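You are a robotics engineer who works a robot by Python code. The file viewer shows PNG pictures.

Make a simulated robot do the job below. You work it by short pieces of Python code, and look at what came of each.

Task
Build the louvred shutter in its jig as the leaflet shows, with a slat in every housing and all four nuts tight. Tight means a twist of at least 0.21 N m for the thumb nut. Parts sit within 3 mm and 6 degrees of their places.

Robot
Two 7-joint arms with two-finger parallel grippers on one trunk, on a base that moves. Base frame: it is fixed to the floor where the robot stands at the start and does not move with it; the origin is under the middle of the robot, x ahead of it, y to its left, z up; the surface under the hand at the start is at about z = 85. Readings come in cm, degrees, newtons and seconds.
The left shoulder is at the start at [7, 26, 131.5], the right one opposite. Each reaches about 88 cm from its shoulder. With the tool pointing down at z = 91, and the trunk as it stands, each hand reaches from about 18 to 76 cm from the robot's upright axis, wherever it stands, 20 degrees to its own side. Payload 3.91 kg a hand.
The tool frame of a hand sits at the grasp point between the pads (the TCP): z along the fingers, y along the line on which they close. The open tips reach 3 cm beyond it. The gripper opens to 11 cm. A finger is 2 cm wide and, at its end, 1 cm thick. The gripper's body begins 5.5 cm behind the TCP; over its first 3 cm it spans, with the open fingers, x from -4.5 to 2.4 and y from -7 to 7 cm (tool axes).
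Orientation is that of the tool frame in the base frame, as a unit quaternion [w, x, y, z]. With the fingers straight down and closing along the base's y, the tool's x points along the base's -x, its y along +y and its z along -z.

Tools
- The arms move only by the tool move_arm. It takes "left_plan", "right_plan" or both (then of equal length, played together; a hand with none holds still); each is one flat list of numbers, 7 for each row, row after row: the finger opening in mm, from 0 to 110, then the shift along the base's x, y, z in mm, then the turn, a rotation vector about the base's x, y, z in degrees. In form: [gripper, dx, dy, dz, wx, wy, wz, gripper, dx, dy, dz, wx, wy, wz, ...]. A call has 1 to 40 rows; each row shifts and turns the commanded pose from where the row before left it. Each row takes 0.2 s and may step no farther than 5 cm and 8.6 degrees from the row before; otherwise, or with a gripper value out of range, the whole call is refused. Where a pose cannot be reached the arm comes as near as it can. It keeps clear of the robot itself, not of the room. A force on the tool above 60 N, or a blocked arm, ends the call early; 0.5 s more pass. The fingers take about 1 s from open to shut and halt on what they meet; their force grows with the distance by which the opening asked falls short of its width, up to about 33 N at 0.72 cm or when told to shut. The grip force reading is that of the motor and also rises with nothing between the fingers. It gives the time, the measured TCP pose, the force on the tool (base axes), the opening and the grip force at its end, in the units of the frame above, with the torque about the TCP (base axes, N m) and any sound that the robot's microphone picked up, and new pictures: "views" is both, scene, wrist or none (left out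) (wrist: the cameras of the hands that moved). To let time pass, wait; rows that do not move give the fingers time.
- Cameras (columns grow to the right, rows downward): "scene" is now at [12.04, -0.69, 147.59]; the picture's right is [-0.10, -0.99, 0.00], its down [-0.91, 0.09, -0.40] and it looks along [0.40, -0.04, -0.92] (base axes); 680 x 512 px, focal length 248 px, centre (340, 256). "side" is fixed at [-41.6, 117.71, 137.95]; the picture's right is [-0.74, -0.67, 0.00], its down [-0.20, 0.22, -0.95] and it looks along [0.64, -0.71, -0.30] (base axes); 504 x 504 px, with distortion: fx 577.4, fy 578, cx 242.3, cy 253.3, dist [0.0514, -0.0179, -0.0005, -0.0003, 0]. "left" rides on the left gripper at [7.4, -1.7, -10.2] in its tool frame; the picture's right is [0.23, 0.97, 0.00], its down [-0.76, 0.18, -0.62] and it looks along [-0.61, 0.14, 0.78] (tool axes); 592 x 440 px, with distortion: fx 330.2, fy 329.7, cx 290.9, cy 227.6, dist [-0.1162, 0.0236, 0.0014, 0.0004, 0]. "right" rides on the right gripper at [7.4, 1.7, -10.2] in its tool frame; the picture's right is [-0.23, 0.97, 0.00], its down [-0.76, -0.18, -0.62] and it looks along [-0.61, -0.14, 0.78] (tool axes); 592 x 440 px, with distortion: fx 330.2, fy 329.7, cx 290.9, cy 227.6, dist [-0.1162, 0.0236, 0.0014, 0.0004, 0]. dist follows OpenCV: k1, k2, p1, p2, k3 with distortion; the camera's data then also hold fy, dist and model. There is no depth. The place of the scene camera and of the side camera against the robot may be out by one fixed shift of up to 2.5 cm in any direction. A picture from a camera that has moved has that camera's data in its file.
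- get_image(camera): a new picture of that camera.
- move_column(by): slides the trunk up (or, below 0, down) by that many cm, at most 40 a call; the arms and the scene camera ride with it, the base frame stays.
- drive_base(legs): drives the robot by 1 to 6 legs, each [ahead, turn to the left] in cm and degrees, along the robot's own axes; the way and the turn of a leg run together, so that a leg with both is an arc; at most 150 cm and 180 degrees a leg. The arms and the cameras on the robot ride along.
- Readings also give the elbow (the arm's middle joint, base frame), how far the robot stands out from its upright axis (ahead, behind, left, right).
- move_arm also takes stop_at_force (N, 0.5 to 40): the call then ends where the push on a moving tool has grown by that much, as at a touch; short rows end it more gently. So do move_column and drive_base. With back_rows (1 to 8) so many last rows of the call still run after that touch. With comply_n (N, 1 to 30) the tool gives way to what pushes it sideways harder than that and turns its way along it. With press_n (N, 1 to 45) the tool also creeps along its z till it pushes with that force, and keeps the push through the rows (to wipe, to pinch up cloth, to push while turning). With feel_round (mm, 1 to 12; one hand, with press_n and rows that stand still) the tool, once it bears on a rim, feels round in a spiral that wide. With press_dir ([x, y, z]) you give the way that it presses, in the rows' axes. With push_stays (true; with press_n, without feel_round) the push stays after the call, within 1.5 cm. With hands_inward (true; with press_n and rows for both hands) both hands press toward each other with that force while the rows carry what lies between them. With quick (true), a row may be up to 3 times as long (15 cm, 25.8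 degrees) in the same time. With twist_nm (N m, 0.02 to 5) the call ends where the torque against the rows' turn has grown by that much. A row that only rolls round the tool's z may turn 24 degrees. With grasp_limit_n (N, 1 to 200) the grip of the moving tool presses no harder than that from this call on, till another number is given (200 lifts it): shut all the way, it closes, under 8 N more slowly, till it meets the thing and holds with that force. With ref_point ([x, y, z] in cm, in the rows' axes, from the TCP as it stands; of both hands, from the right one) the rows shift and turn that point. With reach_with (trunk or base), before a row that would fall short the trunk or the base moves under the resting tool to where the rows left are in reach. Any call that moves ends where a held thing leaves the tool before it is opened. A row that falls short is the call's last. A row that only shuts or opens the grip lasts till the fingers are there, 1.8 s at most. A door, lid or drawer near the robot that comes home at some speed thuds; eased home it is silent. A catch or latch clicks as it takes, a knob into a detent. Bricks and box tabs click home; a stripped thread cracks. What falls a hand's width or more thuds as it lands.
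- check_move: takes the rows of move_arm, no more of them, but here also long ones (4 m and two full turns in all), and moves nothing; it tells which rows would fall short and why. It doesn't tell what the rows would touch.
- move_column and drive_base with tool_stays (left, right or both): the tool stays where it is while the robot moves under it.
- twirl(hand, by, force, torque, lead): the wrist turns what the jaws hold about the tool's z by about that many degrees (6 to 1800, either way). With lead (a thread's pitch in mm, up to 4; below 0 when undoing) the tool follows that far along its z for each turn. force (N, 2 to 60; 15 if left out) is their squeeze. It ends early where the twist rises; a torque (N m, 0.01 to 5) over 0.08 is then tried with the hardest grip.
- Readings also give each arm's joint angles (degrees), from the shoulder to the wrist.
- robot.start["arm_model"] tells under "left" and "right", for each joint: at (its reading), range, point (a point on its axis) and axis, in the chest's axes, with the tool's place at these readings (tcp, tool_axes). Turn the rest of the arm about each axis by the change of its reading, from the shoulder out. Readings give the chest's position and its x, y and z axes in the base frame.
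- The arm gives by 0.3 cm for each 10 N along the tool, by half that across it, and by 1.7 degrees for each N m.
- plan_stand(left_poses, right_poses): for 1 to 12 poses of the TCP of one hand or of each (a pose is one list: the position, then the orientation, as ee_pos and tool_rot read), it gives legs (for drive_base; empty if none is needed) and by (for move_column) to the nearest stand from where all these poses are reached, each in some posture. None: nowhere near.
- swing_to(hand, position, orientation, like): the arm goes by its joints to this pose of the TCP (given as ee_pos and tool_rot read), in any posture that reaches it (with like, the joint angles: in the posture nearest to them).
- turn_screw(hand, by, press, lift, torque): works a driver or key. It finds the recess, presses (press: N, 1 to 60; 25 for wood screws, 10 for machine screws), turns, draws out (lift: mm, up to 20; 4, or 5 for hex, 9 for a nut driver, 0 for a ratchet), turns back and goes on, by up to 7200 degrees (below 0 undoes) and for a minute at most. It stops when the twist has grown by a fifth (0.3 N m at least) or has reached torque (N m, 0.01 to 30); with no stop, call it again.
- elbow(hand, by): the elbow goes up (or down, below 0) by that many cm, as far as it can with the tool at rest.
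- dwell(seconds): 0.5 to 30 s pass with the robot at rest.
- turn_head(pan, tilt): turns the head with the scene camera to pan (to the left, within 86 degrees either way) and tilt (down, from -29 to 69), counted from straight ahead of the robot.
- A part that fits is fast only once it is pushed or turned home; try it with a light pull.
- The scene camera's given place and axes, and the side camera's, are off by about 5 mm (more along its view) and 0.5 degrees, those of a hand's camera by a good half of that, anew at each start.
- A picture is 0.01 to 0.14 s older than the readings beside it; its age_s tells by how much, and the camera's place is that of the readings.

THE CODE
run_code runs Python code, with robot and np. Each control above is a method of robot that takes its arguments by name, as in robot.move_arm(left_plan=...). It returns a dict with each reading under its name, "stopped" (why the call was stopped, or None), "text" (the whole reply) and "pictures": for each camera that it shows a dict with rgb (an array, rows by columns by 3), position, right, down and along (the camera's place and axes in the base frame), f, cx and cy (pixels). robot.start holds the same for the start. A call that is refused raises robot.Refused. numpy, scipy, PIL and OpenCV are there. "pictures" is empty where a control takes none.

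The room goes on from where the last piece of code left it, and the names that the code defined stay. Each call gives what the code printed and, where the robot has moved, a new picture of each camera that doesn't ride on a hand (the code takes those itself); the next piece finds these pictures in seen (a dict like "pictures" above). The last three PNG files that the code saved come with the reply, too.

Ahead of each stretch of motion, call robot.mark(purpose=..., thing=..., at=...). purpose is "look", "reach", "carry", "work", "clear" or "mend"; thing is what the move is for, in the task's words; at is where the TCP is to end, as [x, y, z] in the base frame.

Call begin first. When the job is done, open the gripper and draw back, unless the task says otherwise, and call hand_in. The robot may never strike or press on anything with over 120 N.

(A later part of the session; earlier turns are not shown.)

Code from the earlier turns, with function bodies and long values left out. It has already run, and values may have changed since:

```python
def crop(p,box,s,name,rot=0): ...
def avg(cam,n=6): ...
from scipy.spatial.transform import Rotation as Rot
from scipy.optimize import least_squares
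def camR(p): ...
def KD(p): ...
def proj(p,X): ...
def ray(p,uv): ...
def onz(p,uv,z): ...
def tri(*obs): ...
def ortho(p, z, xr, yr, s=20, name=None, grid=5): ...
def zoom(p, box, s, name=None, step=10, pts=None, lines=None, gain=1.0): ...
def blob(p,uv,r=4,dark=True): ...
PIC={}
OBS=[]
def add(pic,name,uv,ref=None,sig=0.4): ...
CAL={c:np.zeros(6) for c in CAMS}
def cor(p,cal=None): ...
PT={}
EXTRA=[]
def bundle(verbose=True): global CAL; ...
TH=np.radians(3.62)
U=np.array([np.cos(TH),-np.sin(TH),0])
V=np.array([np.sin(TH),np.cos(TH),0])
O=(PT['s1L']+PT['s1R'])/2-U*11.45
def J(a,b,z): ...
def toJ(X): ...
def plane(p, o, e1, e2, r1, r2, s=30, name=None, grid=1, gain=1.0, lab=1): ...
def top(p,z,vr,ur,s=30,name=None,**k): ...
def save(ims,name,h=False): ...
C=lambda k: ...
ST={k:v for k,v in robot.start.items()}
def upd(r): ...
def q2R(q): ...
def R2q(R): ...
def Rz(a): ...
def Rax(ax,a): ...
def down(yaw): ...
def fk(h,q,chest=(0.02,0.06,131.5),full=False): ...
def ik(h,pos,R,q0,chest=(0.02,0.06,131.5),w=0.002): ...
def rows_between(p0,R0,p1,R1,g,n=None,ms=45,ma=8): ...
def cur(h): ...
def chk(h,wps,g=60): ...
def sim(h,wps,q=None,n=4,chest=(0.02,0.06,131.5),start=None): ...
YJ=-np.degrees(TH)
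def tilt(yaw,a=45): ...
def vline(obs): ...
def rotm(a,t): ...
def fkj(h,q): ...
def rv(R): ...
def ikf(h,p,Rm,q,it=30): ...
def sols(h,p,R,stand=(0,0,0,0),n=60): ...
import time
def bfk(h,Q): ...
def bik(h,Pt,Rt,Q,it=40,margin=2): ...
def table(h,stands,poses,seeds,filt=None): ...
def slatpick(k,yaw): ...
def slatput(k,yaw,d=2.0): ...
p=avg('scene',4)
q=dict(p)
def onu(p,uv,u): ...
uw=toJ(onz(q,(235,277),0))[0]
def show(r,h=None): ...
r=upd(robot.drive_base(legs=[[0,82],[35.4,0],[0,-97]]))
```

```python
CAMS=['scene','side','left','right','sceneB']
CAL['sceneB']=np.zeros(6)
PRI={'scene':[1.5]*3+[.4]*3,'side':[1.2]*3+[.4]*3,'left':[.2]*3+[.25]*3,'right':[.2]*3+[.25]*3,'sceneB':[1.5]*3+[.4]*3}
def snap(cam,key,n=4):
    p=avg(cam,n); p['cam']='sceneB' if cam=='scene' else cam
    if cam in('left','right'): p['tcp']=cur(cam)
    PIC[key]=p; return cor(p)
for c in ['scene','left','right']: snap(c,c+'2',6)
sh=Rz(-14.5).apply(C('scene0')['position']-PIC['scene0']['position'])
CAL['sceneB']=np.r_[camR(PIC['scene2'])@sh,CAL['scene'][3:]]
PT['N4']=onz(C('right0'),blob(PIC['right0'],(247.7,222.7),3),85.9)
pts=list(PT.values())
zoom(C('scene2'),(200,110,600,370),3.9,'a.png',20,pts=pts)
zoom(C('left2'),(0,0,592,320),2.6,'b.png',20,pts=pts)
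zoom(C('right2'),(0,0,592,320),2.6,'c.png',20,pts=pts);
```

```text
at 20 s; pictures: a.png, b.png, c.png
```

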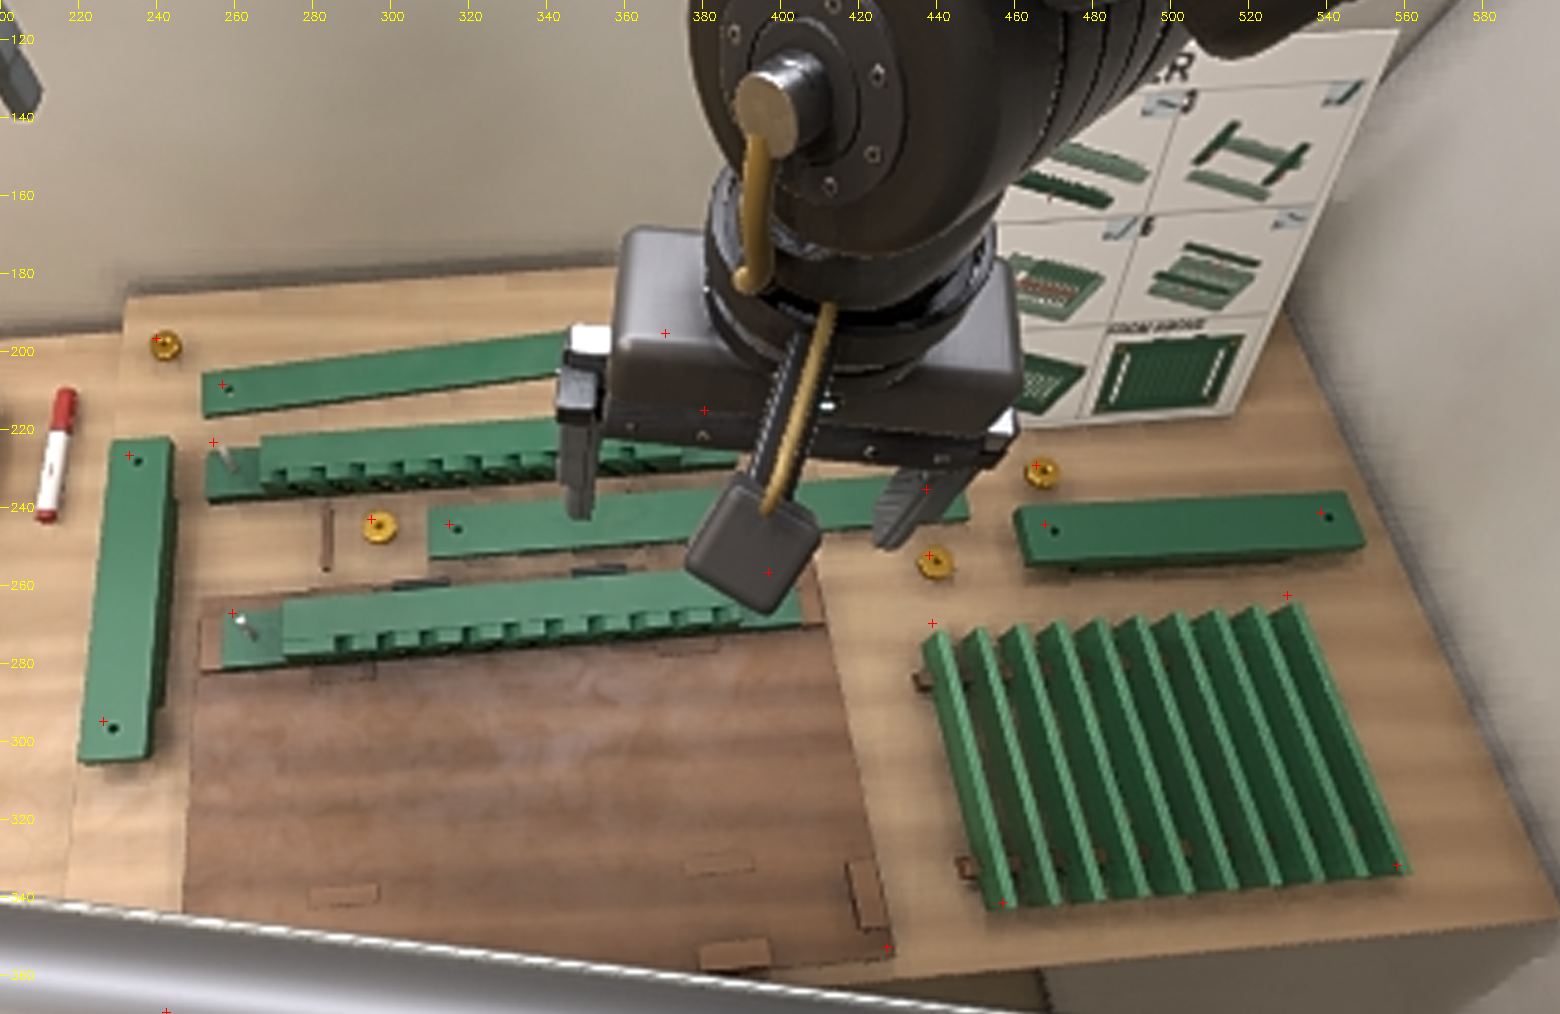

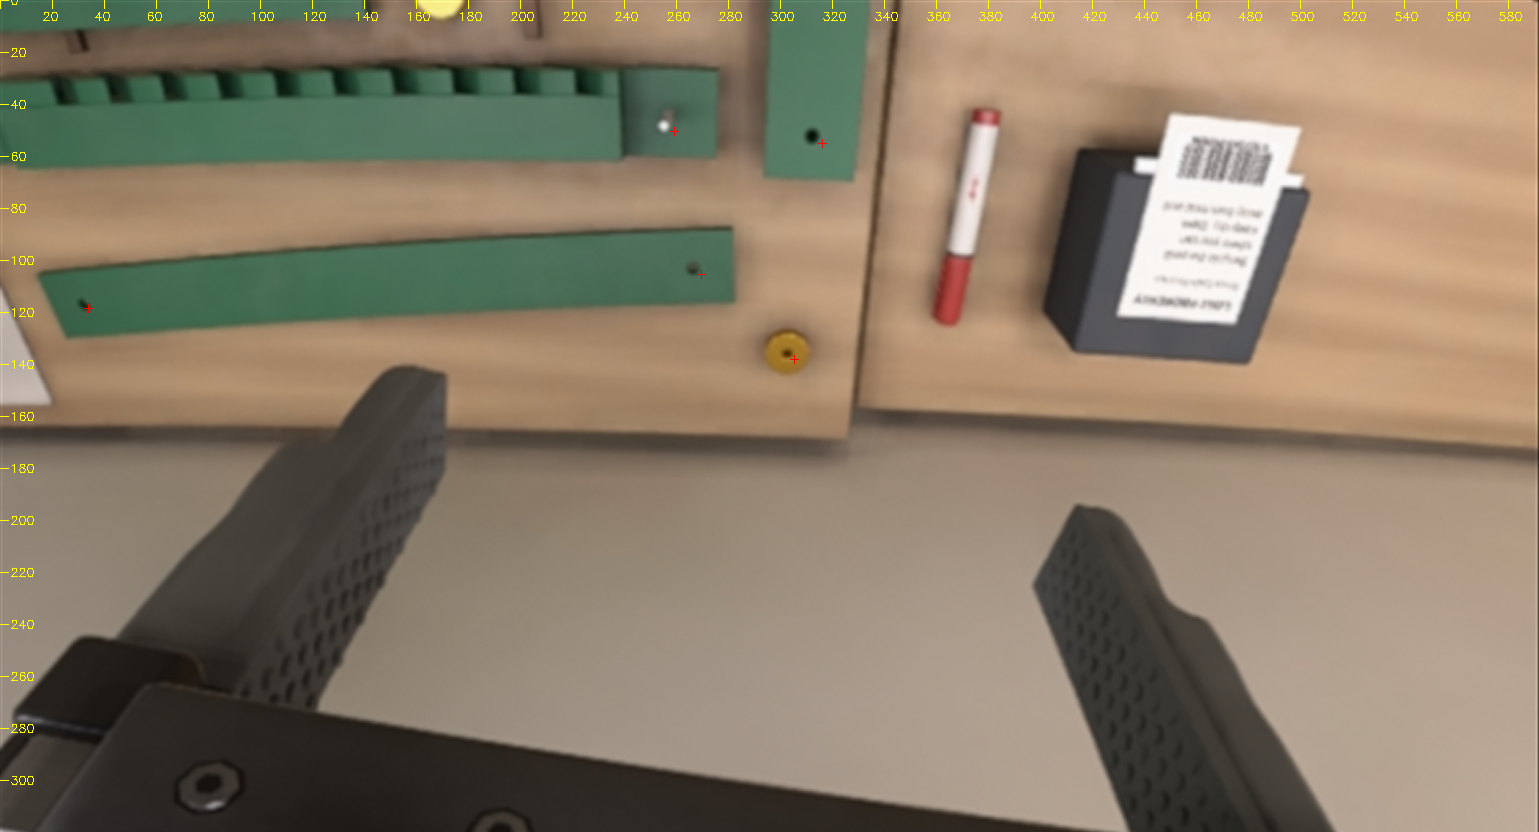

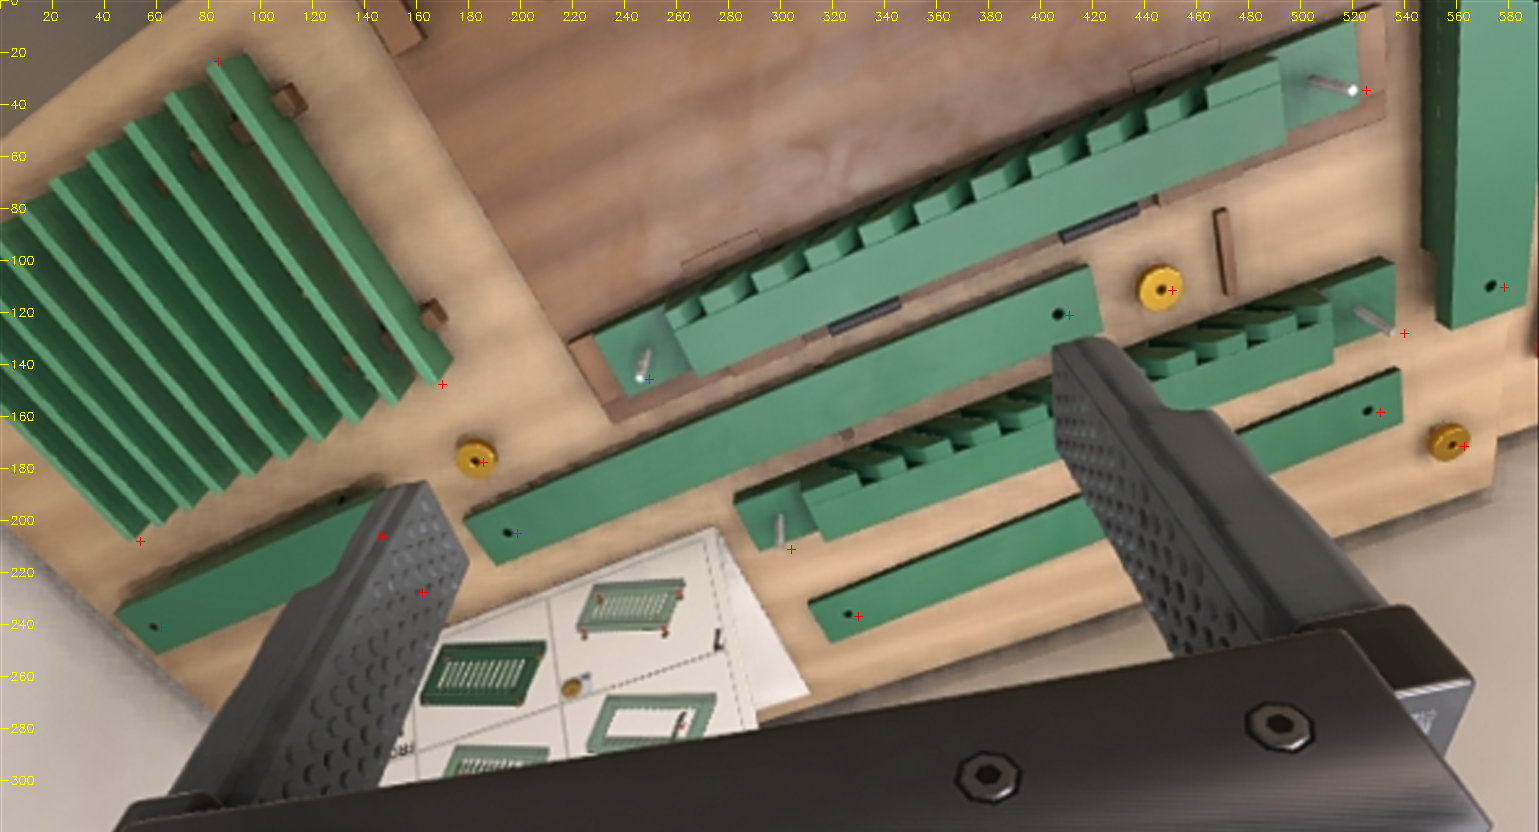

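```python
def auto(pic,lst,sig=0.3):
    for n,uv,r in lst: add(pic,n,uv,r,sig if r else 0.7)
z1=lambda x,y:(200+x/3.9,110+y/3.9)
auto('scene2',[('fsL',z1(229,389),2),('rLf',z1(138,461),2),('rLn',z1(113,728),2),('N2',z1(378,525),2),('nsL',z1(457,529),2),('rRL',z1(1054,531),2),('rRR',z1(1329,517),2),('N3',z1(936,561),2),('N4',z1(1043,470),0),('N1',z1(164,343),0),('s1L',z1(240,621),-2),('jNR',z1(894,955),0),('sl0f',z1(940,631),0),('sl9f',z1(1296,603),0),('sl0n',z1(1011,908),0),('sl9n',z1(1407,871),0)])
z2=lambda x,y:(x/2.6,y/2.6)
auto('left2',[('fsL',z2(693,268),4),('fsR',z2(82,303),3),('rLf',z2(812,136),4),('N1',z2(787,353),3),('s2L',z2(664,126),-3)])
auto('right2',[('fsL',z2(1368,410),3),('fsR',z2(848,614),3),('rLf',z2(1490,286),3),('N1',z2(1452,445),3),('N2',z2(1161,289),3),('N3',z2(475,461),3),('nsL',z2(1058,314),4),('nsR',z2(508,533),3),('rRR',z2(154,627),3),('s1L',z2(1353,90),-3),('s1R',z2(640,378),-3),('s2R',z2(780,545),0),('s2L',z2(1391,331),0)])
for k in PIC: PIC[k]['old']=k in('scene0','left0','right0','scene1')
ODO=np.zeros(3); DP={}
PRI['side']=[1.5]*3+[.5]*3
def cor(p,cal=None,odo=None,dp=None):
    c=(cal or CAL)[p['cam']]; odo=ODO if odo is None else odo
    R=camR(p); U_,S_,Vt=np.linalg.svd(R); R=U_@Vt
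    q=dict(p); pos=np.array(p['position'],float)+c[:3]@R
    R2=Rot.from_rotvec(np.radians(c[3:])).as_matrix().T@R
    dp=(DP if dp is None else dp).get(p.get('key'))
    if dp is not None:
        Rd=Rot.from_rotvec(np.radians(dp[3:])).as_matrix(); c0=p['tcp'][0] if 'tcp' in p else pos
        pos=c0+Rd@(pos-c0)+dp[:3]; R2=R2@Rd.T
    if p.get('old'):
        Ro=Rz(odo[2]).as_matrix(); c0=np.array([35,30,0]); pos=c0+Ro@(pos-c0)+[odo[0],odo[1],0]; R2=R2@Ro.T
    q['position']=pos; q['right'],q['down'],q['along']=R2
    return q
PSIG=np.array([.05]*3+[.08]*3)
def bundle(verbose=True,only=None):
    global CAL,ODO,DP
    for k in PIC: PIC[k]['key']=k
    names=sorted({o[1] for o in OBS if sum(1 for q in OBS if q[1]==o[1])>1})
    obs=[o for o in OBS if o[1] in names]
    pics=sorted({o[0] for o in obs}); wp=[k for k in pics if PIC[k]['cam'] in('left','right')]
    idx={k:(np.array([names.index(o[1]) for o in obs if o[0]==k]),np.array([o[2] for o in obs if o[0]==k]),np.array([o[3] for o in obs if o[0]==k])[:,None]) for k in pics}
    X0=[PT[n] if n in PT else tri(*[(cor(PIC[o[0]]),o[2]) for o in obs if o[1]==n])[0] for n in names]
    nc=6*len(CAMS); n2=nc+3+6*len(wp)
    x0=np.concatenate([CAL[c] for c in CAMS]+[ODO]+[DP.get(k,np.zeros(6)) for k in wp]+X0)
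    def un(x): return {c:x[6*i:6*i+6] for i,c in enumerate(CAMS)},x[nc:nc+3],dict(zip(wp,x[nc+3:n2].reshape(-1,6))),x[n2:].reshape(-1,3)
    cache={}
    def f(x):
        cal,odo,dp,X=un(x); r=[]
        for k in pics:
            key=(k,cal[PIC[k]['cam']].tobytes(),odo.tobytes(),dp[k].tobytes() if k in dp else 0)
            if key not in cache: cache[key]=cor(PIC[k],cal,odo,dp)
            r.append(((proj(cache[key],X[idx[k][0]])-idx[k][1])/idx[k][2]).ravel())
        r+=[cal[c]/np.array(PRI[c]) for c in CAMS]+[odo/2]+[dp[k]/PSIG for k in wp]
        Xd=dict(zip(names,X)); r+=[np.atleast_1d(e(Xd)) for e in EXTRA]
        return np.concatenate(r)
    s=least_squares(f,x0,loss='soft_l1',f_scale=2,x_scale='jac',max_nfev=25)
    CAL,ODO,dp,X=un(s.x); DP.update(dp); PT.update(dict(zip(names,X)))
    sd=np.sqrt(np.diag(np.linalg.inv(s.jac.T@s.jac)))
    if verbose:
        print('cost',round(s.cost,1),'n',len(s.fun)-len(s.x),'odo',ODO.round(2))
        for i,c in enumerate(CAMS): print(c,CAL[c].round(2),sd[6*i:6*i+6].round(2))
        print({k:DP[k].round(2).tolist() for k in wp})
        for i,n in enumerate(names):
            if only and n not in only: continue
            e=[(o[0],(proj(cor(PIC[o[0]]),PT[n])-o[2]).round(1).tolist()) for o in obs if o[1]==n]
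            print(n,PT[n].round(2),toJ(PT[n]).round(2),sd[n2+3*i:n2+3+3*i].round(2),len(e),[t for t in e if np.abs(t[1]).max()>0.7])
EXTRA=[lambda X:(X['s1L'][2]-X['s1R'][2])/0.02,lambda X:(X['s2L'][2]-X['s2R'][2])/0.02,lambda X:(X['fsL'][2]-X['fsR'][2])/0.02,
 lambda X:np.array([X['rLf'][2]-X['rLn'][2],X['rRL'][2]-X['rRR'][2],X['rRL'][2]-X['rLn'][2]])/0.02,lambda X:np.array([X['N1'][2]-X['N2'][2],X['N3'][2]-X['N2'][2],X['N4'][2]-X['N2'][2]])/0.04]
t0=time.time(); bundle(); print(time.time()-t0)
for a,b in [('fsL','fsR'),('nsL','nsR'),('s1L','s1R'),('s2L','s2R'),('rLf','rLn'),('rRL','rRR')]: print(a,b,np.linalg.norm(PT[a]-PT[b]).round(2),np.degrees(np.arctan2(*(PT[a]-PT[b])[[0,1]])).round(2))
```

```text
cost 14.8 n 121 odo [-0.18 -0.27 -0.01]
scene [ 1.8  -1.13 -0.07  0.01  0.18 -0.13] [0.26 0.27 0.25 0.19 0.15 0.15]
side [ 0.24 -0.58  1.29 -0.14  0.06  0.23] [0.43 0.45 0.62 0.15 0.18 0.13]
left [ 0.04 -0.17  0.01  0.24 -0.17  0.06] [0.17 0.18 0.16 0.18 0.15 0.15]
right [ 0.07  0.1  -0.03 -0.15  0.32  0.25] [0.18 0.17 0.15 0.17 0.13 0.14]
sceneB [ 1.83 -1.1  -0.1   0.01  0.16 -0.11] [0.3  0.37 0.25 0.24 0.18 0.15]
{'left0': [-0.01, 0.01, -0.01, 0.01, 0.03, 0.0], 'left2': [-0.0, -0.01, 0.01, -0.02, 0.0, -0.01], 'right0': [0.01, -0.01, -0.01, -0.03, 0.0, -0.02], 'right2': [0.0, 0.01, 0.02, 0.05, -0.03, 0.02]}
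N1 [76.26 56.48 86.11] [40.37 29.26 86.11] [0.3  0.2  0.31] 6 []
N2 [55.27 38.66 86.11] [20.55 10.15 86.11] [0.21 0.18 0.31] 4 []
N3 [45.46 -6.32 86.11] [ 13.6  -35.35  86.11] [0.23 0.33 0.31] 4 []
N4 [ 52.33 -17.98  86.11] [ 21.19 -46.56  86.11] [0.28 0.41 0.31] 2 []
fsL [70.95 50.87 85.44] [35.43 23.33 85.44] [0.28 0.19 0.31] 6 []
fsR [70.71 10.6  85.44] [ 37.73 -16.87  85.44] [0.3  0.27 0.32] 4 []
jNL [20.05 55.57 85.41] [-15.67  24.8   85.41] [0.26 0.23 0.33] 2 []
jNR [16.85  5.33 85.34] [-15.68 -25.54  85.34] [0.27 0.31 0.35] 3 []
nsL [53.83 32.26 86.33] [19.52  3.68 86.33] [0.21 0.19 0.3 ] 6 []
nsR [51.31 -7.93 86.25] [ 19.55 -36.59  86.25] [0.26 0.35 0.32] 3 []
rLf [63.13 57.87 88.02] [27.18 29.82 88.02] [0.25 0.19 0.3 ] 5 []
rLn [40.52 59.33 88.02] [ 4.52 29.85 88.02] [0.21 0.2  0.29] 4 []
rRL [ 45.99 -15.57  88.02] [ 14.72 -44.56  88.02] [0.25 0.39 0.3 ] 4 []
rRR [ 43.87 -38.2   88.02] [ 14.03 -67.27  88.02] [0.29 0.55 0.3 ] 5 []
s1L [46.53 48.91 91.02] [11.18 19.83 91.02] [0.2  0.18 0.29] 5 []
s1R [43.98  8.66 91.02] [ 11.19 -20.5   91.02] [0.21 0.26 0.29] 3 []
s2L [62.06 50.31 90.06] [26.59 22.21 90.06] [0.24 0.18 0.29] 5 []
s2R [59.28 10.13 90.06] [ 26.36 -18.06  90.06] [0.25 0.28 0.29] 4 []
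sl0f [38.93 -3.63 88.65] [  6.92 -33.09  88.65] [0.24 0.32 0.33] 4 []
sl0n [18.62 -2.27 88.65] [-13.44 -33.01  88.65] [0.28 0.34 0.34] 3 []
sl9f [ 37.25 -31.99  88.35] [  7.03 -61.49  88.35] [0.3  0.54 0.38] 4 []
sl9n [ 16.96 -30.52  88.51] [-13.31 -61.3   88.51] [0.32 0.52 0.37] 3 []
1.9253497123718262
fsL fsR 40.27 0.35
nsL nsR 40.27 3.58
s1L s1R 40.33 3.62
s2L s2R 40.27 3.95
rLf rLn 22.66 93.68
rRL rRR 22.73 5.35
at 20 s; pictures: none, as the robot has not moved
```

```python
def setJ():
    global TH,U,V,O,YJ
    d=PT['s1L']-PT['s1R']; TH=np.arctan2(d[0],d[1]); YJ=-np.degrees(TH)
    U=np.array([np.cos(TH),-np.sin(TH),0]);V=np.array([np.sin(TH),np.cos(TH),0])
    O=(PT['s1L']+PT['s1R'])/2-U*HS; O[2]=0
HS=11.35; setJ(); print(O,YJ)
GR={'left':110.,'right':110.}
def dense(h,wps,blend=4.0,start=None):
    p0,R0=start or cur(h); W=[(p0,R0,GR[h])]
    for w in wps: W.append((np.array(w[0],float),w[1] if w[1] is not None else W[-1][1],w[2] if len(w)>2 and w[2] is not None else W[-1][2]))
    def at(s):
        i=min(int(s),len(W)-2); t=s-i; a,b=W[i],W[i+1]
        return a[0]+(b[0]-a[0])*t,Rot.from_rotvec((b[1]*a[1].inv()).as_rotvec()*t)*a[1],a[2]+(b[2]-a[2])*t
    L=[max(np.linalg.norm(W[i+1][0]-W[i][0]),1e-3) for i in range(len(W)-1)]
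    S=np.linspace(0,len(W)-1,80*(len(W)-1)+1); out=[]
    bl=blend if hasattr(blend,'__len__') else [blend]*len(W)
    for s in S:
        p,R,g=at(s); i=int(round(s))
        if 0<i<len(W)-1 and bl[i-1]>0:
            a=min(0.5,bl[i-1]/L[i-1]); b=min(0.5,bl[i-1]/L[i])
            if i-a<s<i+b:
                t=0.5*(s-i+a)/a if s<i else 0.5+0.5*(s-i)/b
                A,B=at(i-a),at(i+b); Mi=W[i]
                p=(1-t)**2*A[0]+2*t*(1-t)*Mi[0]+t*t*B[0]
                R=Rot.from_rotvec((1-t)**2*(A[1]*Mi[1].inv()).as_rotvec()+t*t*(B[1]*Mi[1].inv()).as_rotvec())*Mi[1]
        out.append((p,R,g))
    return out
def mkrows(D,v=4.0,w=7.5,n=None,ease=2.0):
    ds=[max(np.linalg.norm(b[0]-a[0])/v,np.degrees((b[1]*a[1].inv()).magnitude())/w,1e-6) for a,b in zip(D,D[1:])]
    s=np.r_[0,np.cumsum(ds)]; n0=int(np.ceil(s[-1]+min(ease,s[-1])-1e-3)); n=max(n or 0,n0,1)
    sp=np.minimum(1,np.minimum(np.arange(n)+0.5,n-np.arange(n)-0.5)/ease) if ease else np.ones(n)
    tt=np.r_[0,np.cumsum(sp)]/sp.sum()*s[-1]; K=[]
    for t in tt:
        x=np.interp(t,s,np.arange(len(s))); i=min(int(x),len(D)-2); f=x-i; a,b=D[i],D[i+1]
        K.append((a[0]+(b[0]-a[0])*f,Rot.from_rotvec((b[1]*a[1].inv()).as_rotvec()*f)*a[1],a[2]+(b[2]-a[2])*f))
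    return [[float(np.clip(b[2],0,110)),*((b[0]-a[0])*10),*np.degrees((b[1]*a[1].inv()).as_rotvec())] for a,b in zip(K,K[1:])]
flat=lambda rows:[float(x) for r in rows for x in r]
def plans(left=None,right=None,v=4.0,w=7.5,blend=4.0,hold=0,n=None,ease=2.0):
    D={h:dense(h,x,blend) for h,x in(('left',left),('right',right)) if x}
    n=max([len(mkrows(d,v,w,ease=ease)) for d in D.values()]+[n or 0])
    R={h:mkrows(d,v,w,n,ease) for h,d in D.items()}
    for h in R: R[h]+=[[R[h][-1][0],0,0,0,0,0,0]]*hold
    return R
def check(R):
    r=robot.check_move(**{h+'_plan':flat(x) for h,x in R.items()}); print(len(list(R.values())[0]),'rows:',r['text']); return r
def brief(r,hs):
    for h in hs:
        p,R=cur(h); M=R.as_matrix()
        print(h,p,'J',toJ(p).round(2),'yaw',round(np.degrees(np.arctan2(-M[1,0],-M[0,0])),2),'zJ',np.round([M[:,2]@U,M[:,2]@V],4),'F',r[h+'_contact_force'],'T',r[h+'_wrist_torque'],'w',r[h+'_gripper_width'],r[h+'_finger_force'],'q',r[h+'_joint angles'],'el',r[h+'_elbow'])
    ex=[l for l in r['text'].split('\n') if not l.startswith(('left_','right_','clock','trunk travel','robot x','stands out','chest','head pan','stops so far'))]
    print('t',r['clock'],'chest z',r['chest position'][2],r['stopped'],ex)
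def run(R,**k):
    r=upd(robot.move_arm(**{h+'_plan':flat(x) for h,x in R.items()},**k))
    for h in R: GR[h]=R[h][-1][0]
    brief(r,R.keys()); return r
def mark(purpose,thing,at): robot.mark(purpose=purpose,thing=thing,at=[round(float(x),1) for x in at])
def yawof(a,b): d=PT[a]-PT[b]; return -np.degrees(np.arctan2(d[0],d[1]))
c2=(PT['s2L']+PT['s2R'])/2; y2=yawof('s2L','s2R')
cR=(PT['rRL']+PT['rRR'])/2; yR=yawof('rRL','rRR')
R1=plans(left=[([c2[0],c2[1],103],down(y2-90),68)],right=[([40,-5,120],down(-55),90),([cR[0],cR[1],108],down(yR-90),70)],blend=10)
check(R1)
```

```text
[33.92926209 29.49770316  0.        ] -3.617094092734577
16 rows: every row is in reach
at 20 s; pictures: scene, side
```

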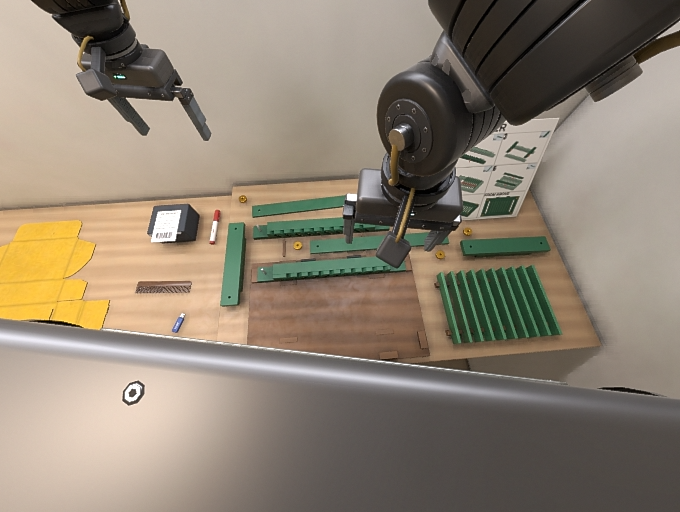

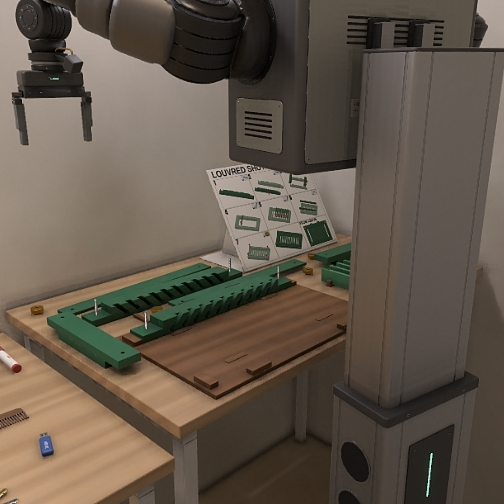

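```python
mark('reach','second stile (left hand); right hand on its way to the right rail',[c2[0],c2[1],103])
r=run(R1)
for c in ['scene','left','right']: snap(c,c+'3',5)
pts=list(PT.values())
zoom(C('left3'),(0,0,592,320),2.6,'a.png',20,pts=pts)
zoom(C('right3'),(0,0,592,320),2.6,'b.png',20,pts=pts)
zoom(C('scene3'),(200,110,600,370),3.9,'c.png',20,pts=pts);
```

```text
left [ 60.75  30.17 103.14] J [ 26.72   2.36 103.14] yaw -94.05 zJ [0. 0.] F [0.2, -0.2, 0.5] T [0.01, 0.0, 0.01] w 6.77 0.1 q [94.3, 4.9, -128.4, 85.2, -52.3, 7.3, 91.8] el [56.87, 49.32, 143.59]
right [ 44.92 -27.05 108.16] J [ 14.54 -55.74 108.16] yaw -95.03 zJ [ 0.0001 -0.0028] F [0.3, -0.9, 0.9] T [-0.01, 0.01, 0.0] w 7.0 0.1 q [99.1, 53.4, -124.8, 82.5, -63.4, 8.7, -160.1] el [23.44, -26.53, 144.62]
t 23.7 chest z 142.52 None ["left joints allow a turn about the tool's z of: [270.0, -90.0]", "right joints allow a turn about the tool's z of: [340.0, -20.0]"]
at 24 s; pictures: scene, side, a.png, b.png, c.png
```

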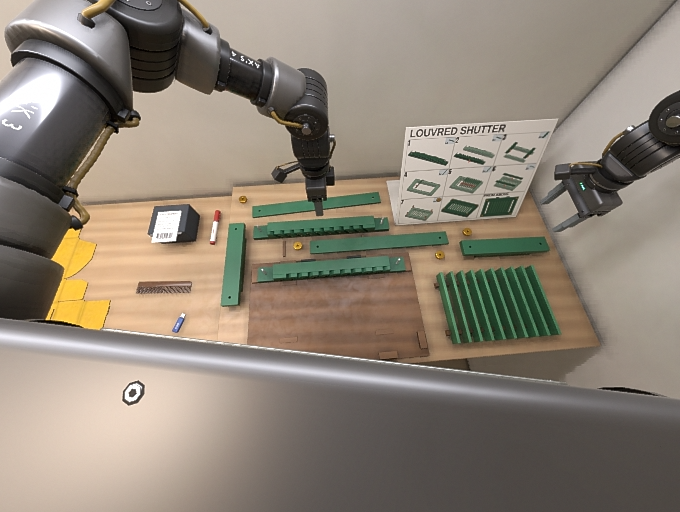

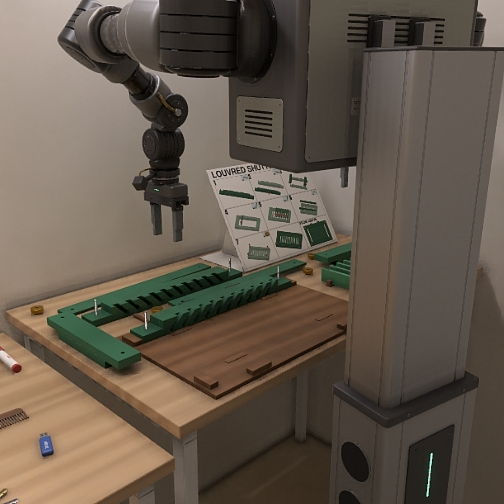

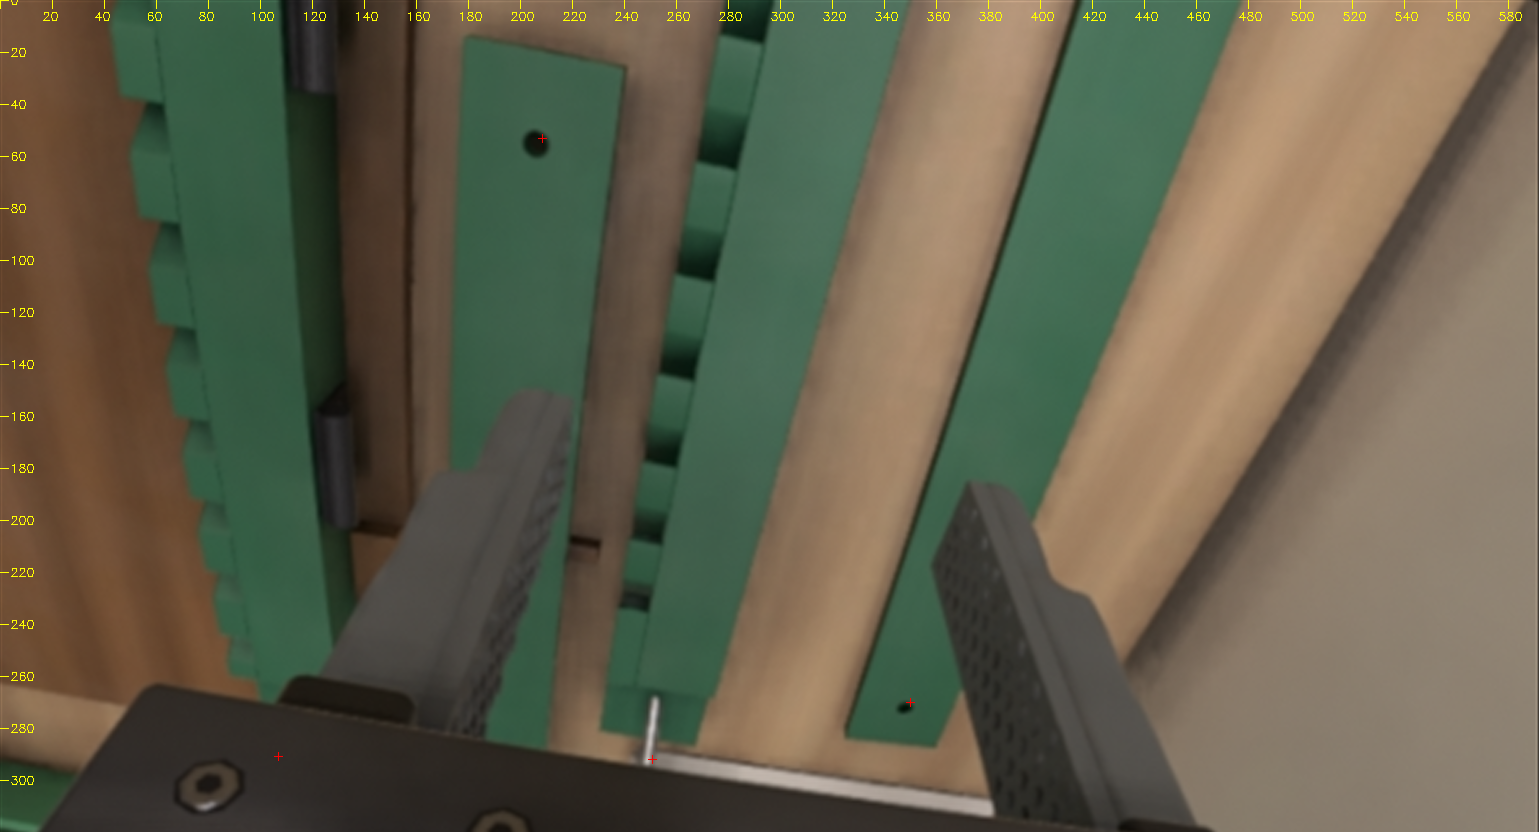

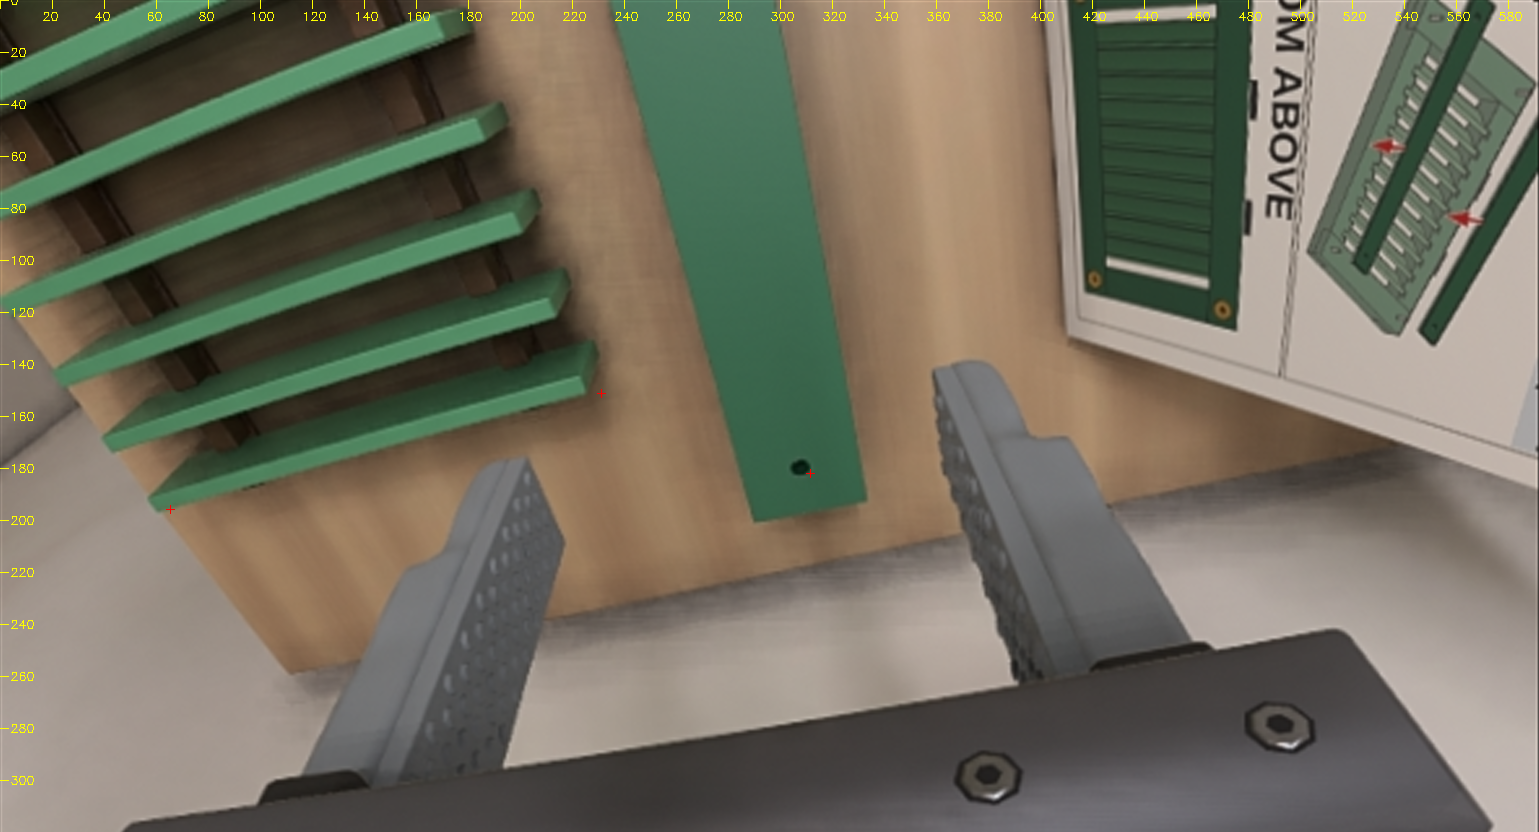

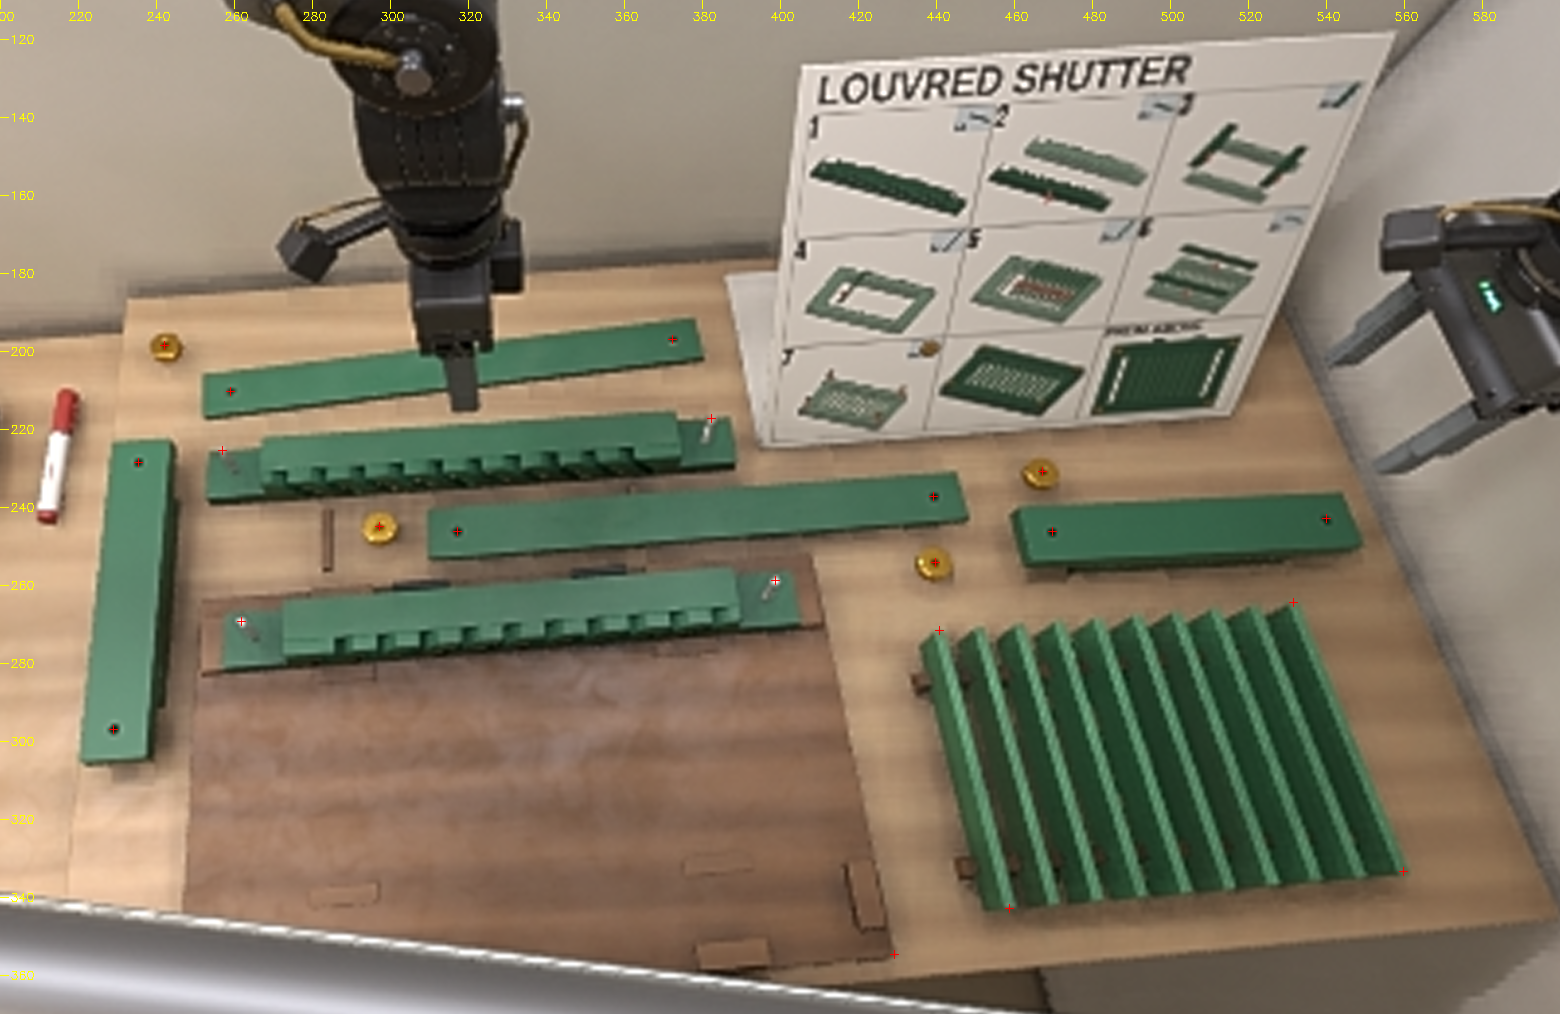

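```python
for n in ['fsL','rLf','rLn','nsL','rRL','rRR']:
    u=proj(C('scene2'),PT[n]); print(n,blob(PIC['scene2'],u,2),blob(PIC['scene3'],u,2))
for k in ['scene2','scene3']: print(PIC[k]['position'],PIC[k]['along'],PIC[k]['right'])
for k in ['left0','left2','left3','right0','right2','right3']:
    p=PIC[k]
    if 'tcp' not in p:
        h=p['cam']; p['tcp']=(np.array(robot.start[h+'_ee_pos']),q2R(robot.start[h+'_tool_rot']))
    M=p['tcp'][1].as_matrix(); print(k,(M.T@(p['position']-p['tcp'][0])).round(3),(M.T@p['along']).round(4),(M.T@p['right']).round(4))
print(r['text'])
```

```text
fsL (np.float64(258.62), np.float64(209.82)) (np.float64(259.22), np.float64(210.23))
rLf (np.float64(235.35), np.float64(228.27)) (np.float64(235.47), np.float64(228.51))
rLn (np.float64(228.94), np.float64(296.68)) (np.float64(229.16), np.float64(296.84))
nsL (np.float64(317.34), np.float64(245.73)) (np.float64(317.22), np.float64(246.25))
rRL (np.float64(470.34), np.float64(246.16)) (np.float64(469.64), np.float64(246.4))
rRR (np.float64(540.64), np.float64(242.61)) (np.float64(539.97), np.float64(243.33))
[ 18.26  32.17 158.32] [ 0.3849 -0.057  -0.9212] [-0.1462 -0.9893  0.0001]
[ 18.2   32.1  158.57] [ 0.3851 -0.0566 -0.9211] [-0.1463 -0.9892 -0.0003]
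left0 [  7.34   -1.9   -10.246] [-0.6076  0.1423  0.7814] [ 0.2262  0.9741 -0.0013]
left2 [  7.341  -1.929 -10.225] [-0.6081  0.1412  0.7812] [0.2281 0.9736 0.0015]
left3 [  7.236  -1.876 -10.26 ] [-0.6077  0.1395  0.7819] [0.2273 0.9739 0.0029]
right0 [  7.396   1.695 -10.271] [-0.6046 -0.1431  0.7836] [-0.2291  0.9733  0.001 ]
right2 [  7.468   1.696 -10.196] [-0.609  -0.1405  0.7806] [-0.2258  0.9742 -0.0007]
right3 [  7.352   1.631 -10.421] [-0.6078 -0.1412  0.7814] [-0.2262  0.9741  0.0001]
clock: 23.7
left_ee_pos: [60.75, 30.17, 103.14]
left_tool_rot: [0.0, 0.732, 0.682, 0.0]
left_contact_force: [0.2, -0.2, 0.5]
left_wrist_torque: [0.01, 0.0, 0.01]
left_gripper_width: 6.77
left_finger_force: 0.1
left_joint angles: [94.3, 4.9, -128.4, 85.2, -52.3, 7.3, 91.8]
left_elbow: [56.87, 49.32, 143.59]
right_ee_pos: [44.92, -27.05, 108.16]
right_tool_rot: [0.001, 0.737, 0.675, -0.001]
right_contact_force: [0.3, -0.9, 0.9]
right_wrist_torque: [-0.01, 0.01, 0.0]
right_gripper_width: 7.0
right_finger_force: 0.1
right_joint angles: [99.1, 53.4, -124.8, 82.5, -63.4, 8.7, -160.1]
right_elbow: [23.44, -26.53, 144.62]
left joints allow a turn about the tool's z of: [270.0, -90.0]
right joints allow a turn about the tool's z of: [340.0, -20.0]
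trunk travel left (down, up): [-93.3, 0.7]
robot x, y, heading: [6.44, 34.49, -14.3]
stands out: [59.4, 28.4, 34.2, 62.7]
chest position: [6.57, 34.32, 142.52]
chest axes: [[0.9681, -0.2504, 0.0], [0.2504, 0.9681, 0.0004], [-0.0001, -0.0003, 1.0]]
head pan, tilt: [6.1, 67.1]
stops so far: 1
at 24 s; pictures: none, as the robot has not moved
```

```python
def near(pic,lst,sig=0.3):
    for n,r in lst:
        uv=blob(PIC[pic],proj(C(pic),PT[n]),abs(r),r>0); add(pic,n,uv,None,sig)
auto('left3',[('nsL',z2(536,144),8),('fsR',z2(905,707),5)])
auto('right3',[('rRR',z2(800,467),6),('sl9n',z2(152,503),0),('sl9f',z2(586,386),0)])
near('scene3',[('fsL',2),('fsR',2),('rLf',2),('rLn',2),('nsL',2),('nsR',2),('rRL',2),('rRR',2),('N2',2),('N3',2),('s1L',-2),('s1R',-2)])
PSIG=np.array([.05]*3+[.06]*3)
bundle(); setJ()
for a,b in [('fsL','fsR'),('nsL','nsR'),('s1L','s1R'),('s2L','s2R'),('rLf','rLn'),('rRL','rRR')]: print(a,b,np.linalg.norm(PT[a]-PT[b]).round(2),np.degrees(np.arctan2(*(PT[a]-PT[b])[[0,1]])).round(2))
zs=PT['rLn'][2]
save([top(C(k),zs,(27,-23),(31,22),30) for k in ['left3','left2','left0','right2','scene3']],'a.png')
```

```text
cost 19.1 n 155 odo [-0.11 -0.04 -0.01]
scene [ 1.7  -1.07  0.11  0.01  0.14 -0.13] [0.2  0.24 0.18 0.17 0.13 0.1 ]
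side [ 0.21 -0.74  2.02 -0.14  0.08  0.2 ] [0.33 0.39 0.27 0.14 0.13 0.11]
left [-0.   -0.32 -0.1   0.33 -0.19  0.04] [0.1  0.14 0.14 0.15 0.12 0.1 ]
right [ 0.16  0.06 -0.04 -0.08  0.36  0.24] [0.09 0.14 0.13 0.14 0.09 0.09]
sceneB [ 1.75 -1.13  0.1  -0.06  0.13 -0.14] [0.2  0.27 0.17 0.2  0.12 0.08]
{'left0': [-0.01, 0.01, 0.0, 0.01, -0.0, 0.0], 'left2': [-0.01, -0.02, 0.0, -0.02, 0.01, -0.02], 'left3': [0.01, 0.01, -0.01, 0.01, 0.0, 0.01], 'right0': [0.01, -0.01, -0.0, -0.02, -0.0, -0.01], 'right2': [-0.0, 0.02, 0.01, 0.04, -0.01, 0.01], 'right3': [-0.0, -0.0, -0.0, -0.0, 0.0, 0.01]}
N1 [75.84 56.4  86.41] [40.13 29.49 86.41] [0.13 0.1  0.19] 6 []
N2 [55.02 38.72 86.4 ] [20.47 10.53 86.4 ] [0.08 0.07 0.19] 5 []
N3 [45.29 -5.94 86.41] [ 13.57 -34.65  86.41] [0.08 0.09 0.19] 5 []
N4 [ 52.1 -17.5  86.4] [ 21.1  -45.76  86.4 ] [0.12 0.11 0.19] 2 []
fsL [70.56 50.83 85.77] [35.21 23.6  85.77] [0.11 0.09 0.19] 7 []
fsR [70.32 10.84 85.77] [ 37.5  -16.33  85.77] [0.1  0.1  0.19] 6 []
jNL [20.07 55.48 85.73] [-15.47  25.06  85.73] [0.14 0.15 0.21] 2 []
jNR [16.91  5.61 85.68] [-15.48 -24.91  85.68] [0.12 0.14 0.25] 3 []
nsL [53.6  32.37 86.6 ] [19.45  4.11 86.6 ] [0.07 0.07 0.18] 8 []
nsR [51.07 -7.53 86.57] [ 19.45 -35.87  86.57] [0.1  0.1  0.21] 4 []
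rLf [62.81 57.79 88.32] [27.04 30.05 88.32] [0.11 0.09 0.18] 6 []
rLn [40.38 59.22 88.32] [ 4.56 30.07 88.32] [0.09 0.09 0.18] 5 []
rRL [ 45.81 -15.11  88.32] [ 14.67 -43.77  88.32] [0.09 0.09 0.18] 5 []
rRR [ 43.71 -37.54  88.32] [ 13.99 -66.29  88.32] [0.1  0.11 0.18] 7 []
s1L [46.35 48.89 91.29] [11.17 20.14 91.29] [0.08 0.08 0.19] 6 []
s1R [43.82  8.91 91.29] [ 11.17 -19.92  91.29] [0.08 0.08 0.19] 4 []
s2L [61.75 50.27 90.34] [26.45 22.49 90.34] [0.1  0.08 0.19] 5 []
s2R [59.01 10.4  90.34] [ 26.24 -17.47  90.34] [0.12 0.11 0.19] 4 []
sl0f [38.82 -3.28 88.95] [  6.95 -32.4   88.95] [0.12 0.11 0.24] 4 []
sl0n [18.67 -1.93 88.97] [-13.25 -32.33  88.97] [0.13 0.15 0.25] 3 []
sl9f [ 37.11 -31.33  88.74] [  7.01 -60.5   88.74] [0.11 0.12 0.21] 5 []
sl9n [ 17.   -29.81  88.93] [-13.16 -60.26  88.93] [0.13 0.11 0.2 ] 4 []
fsL fsR 39.99 0.34
nsL nsR 39.98 3.62
s1L s1R 40.05 3.62
s2L s2R 39.96 3.93
rLf rLn 22.48 93.65
rRL rRR 22.53 5.36
at 24 s; pictures: a.png
```

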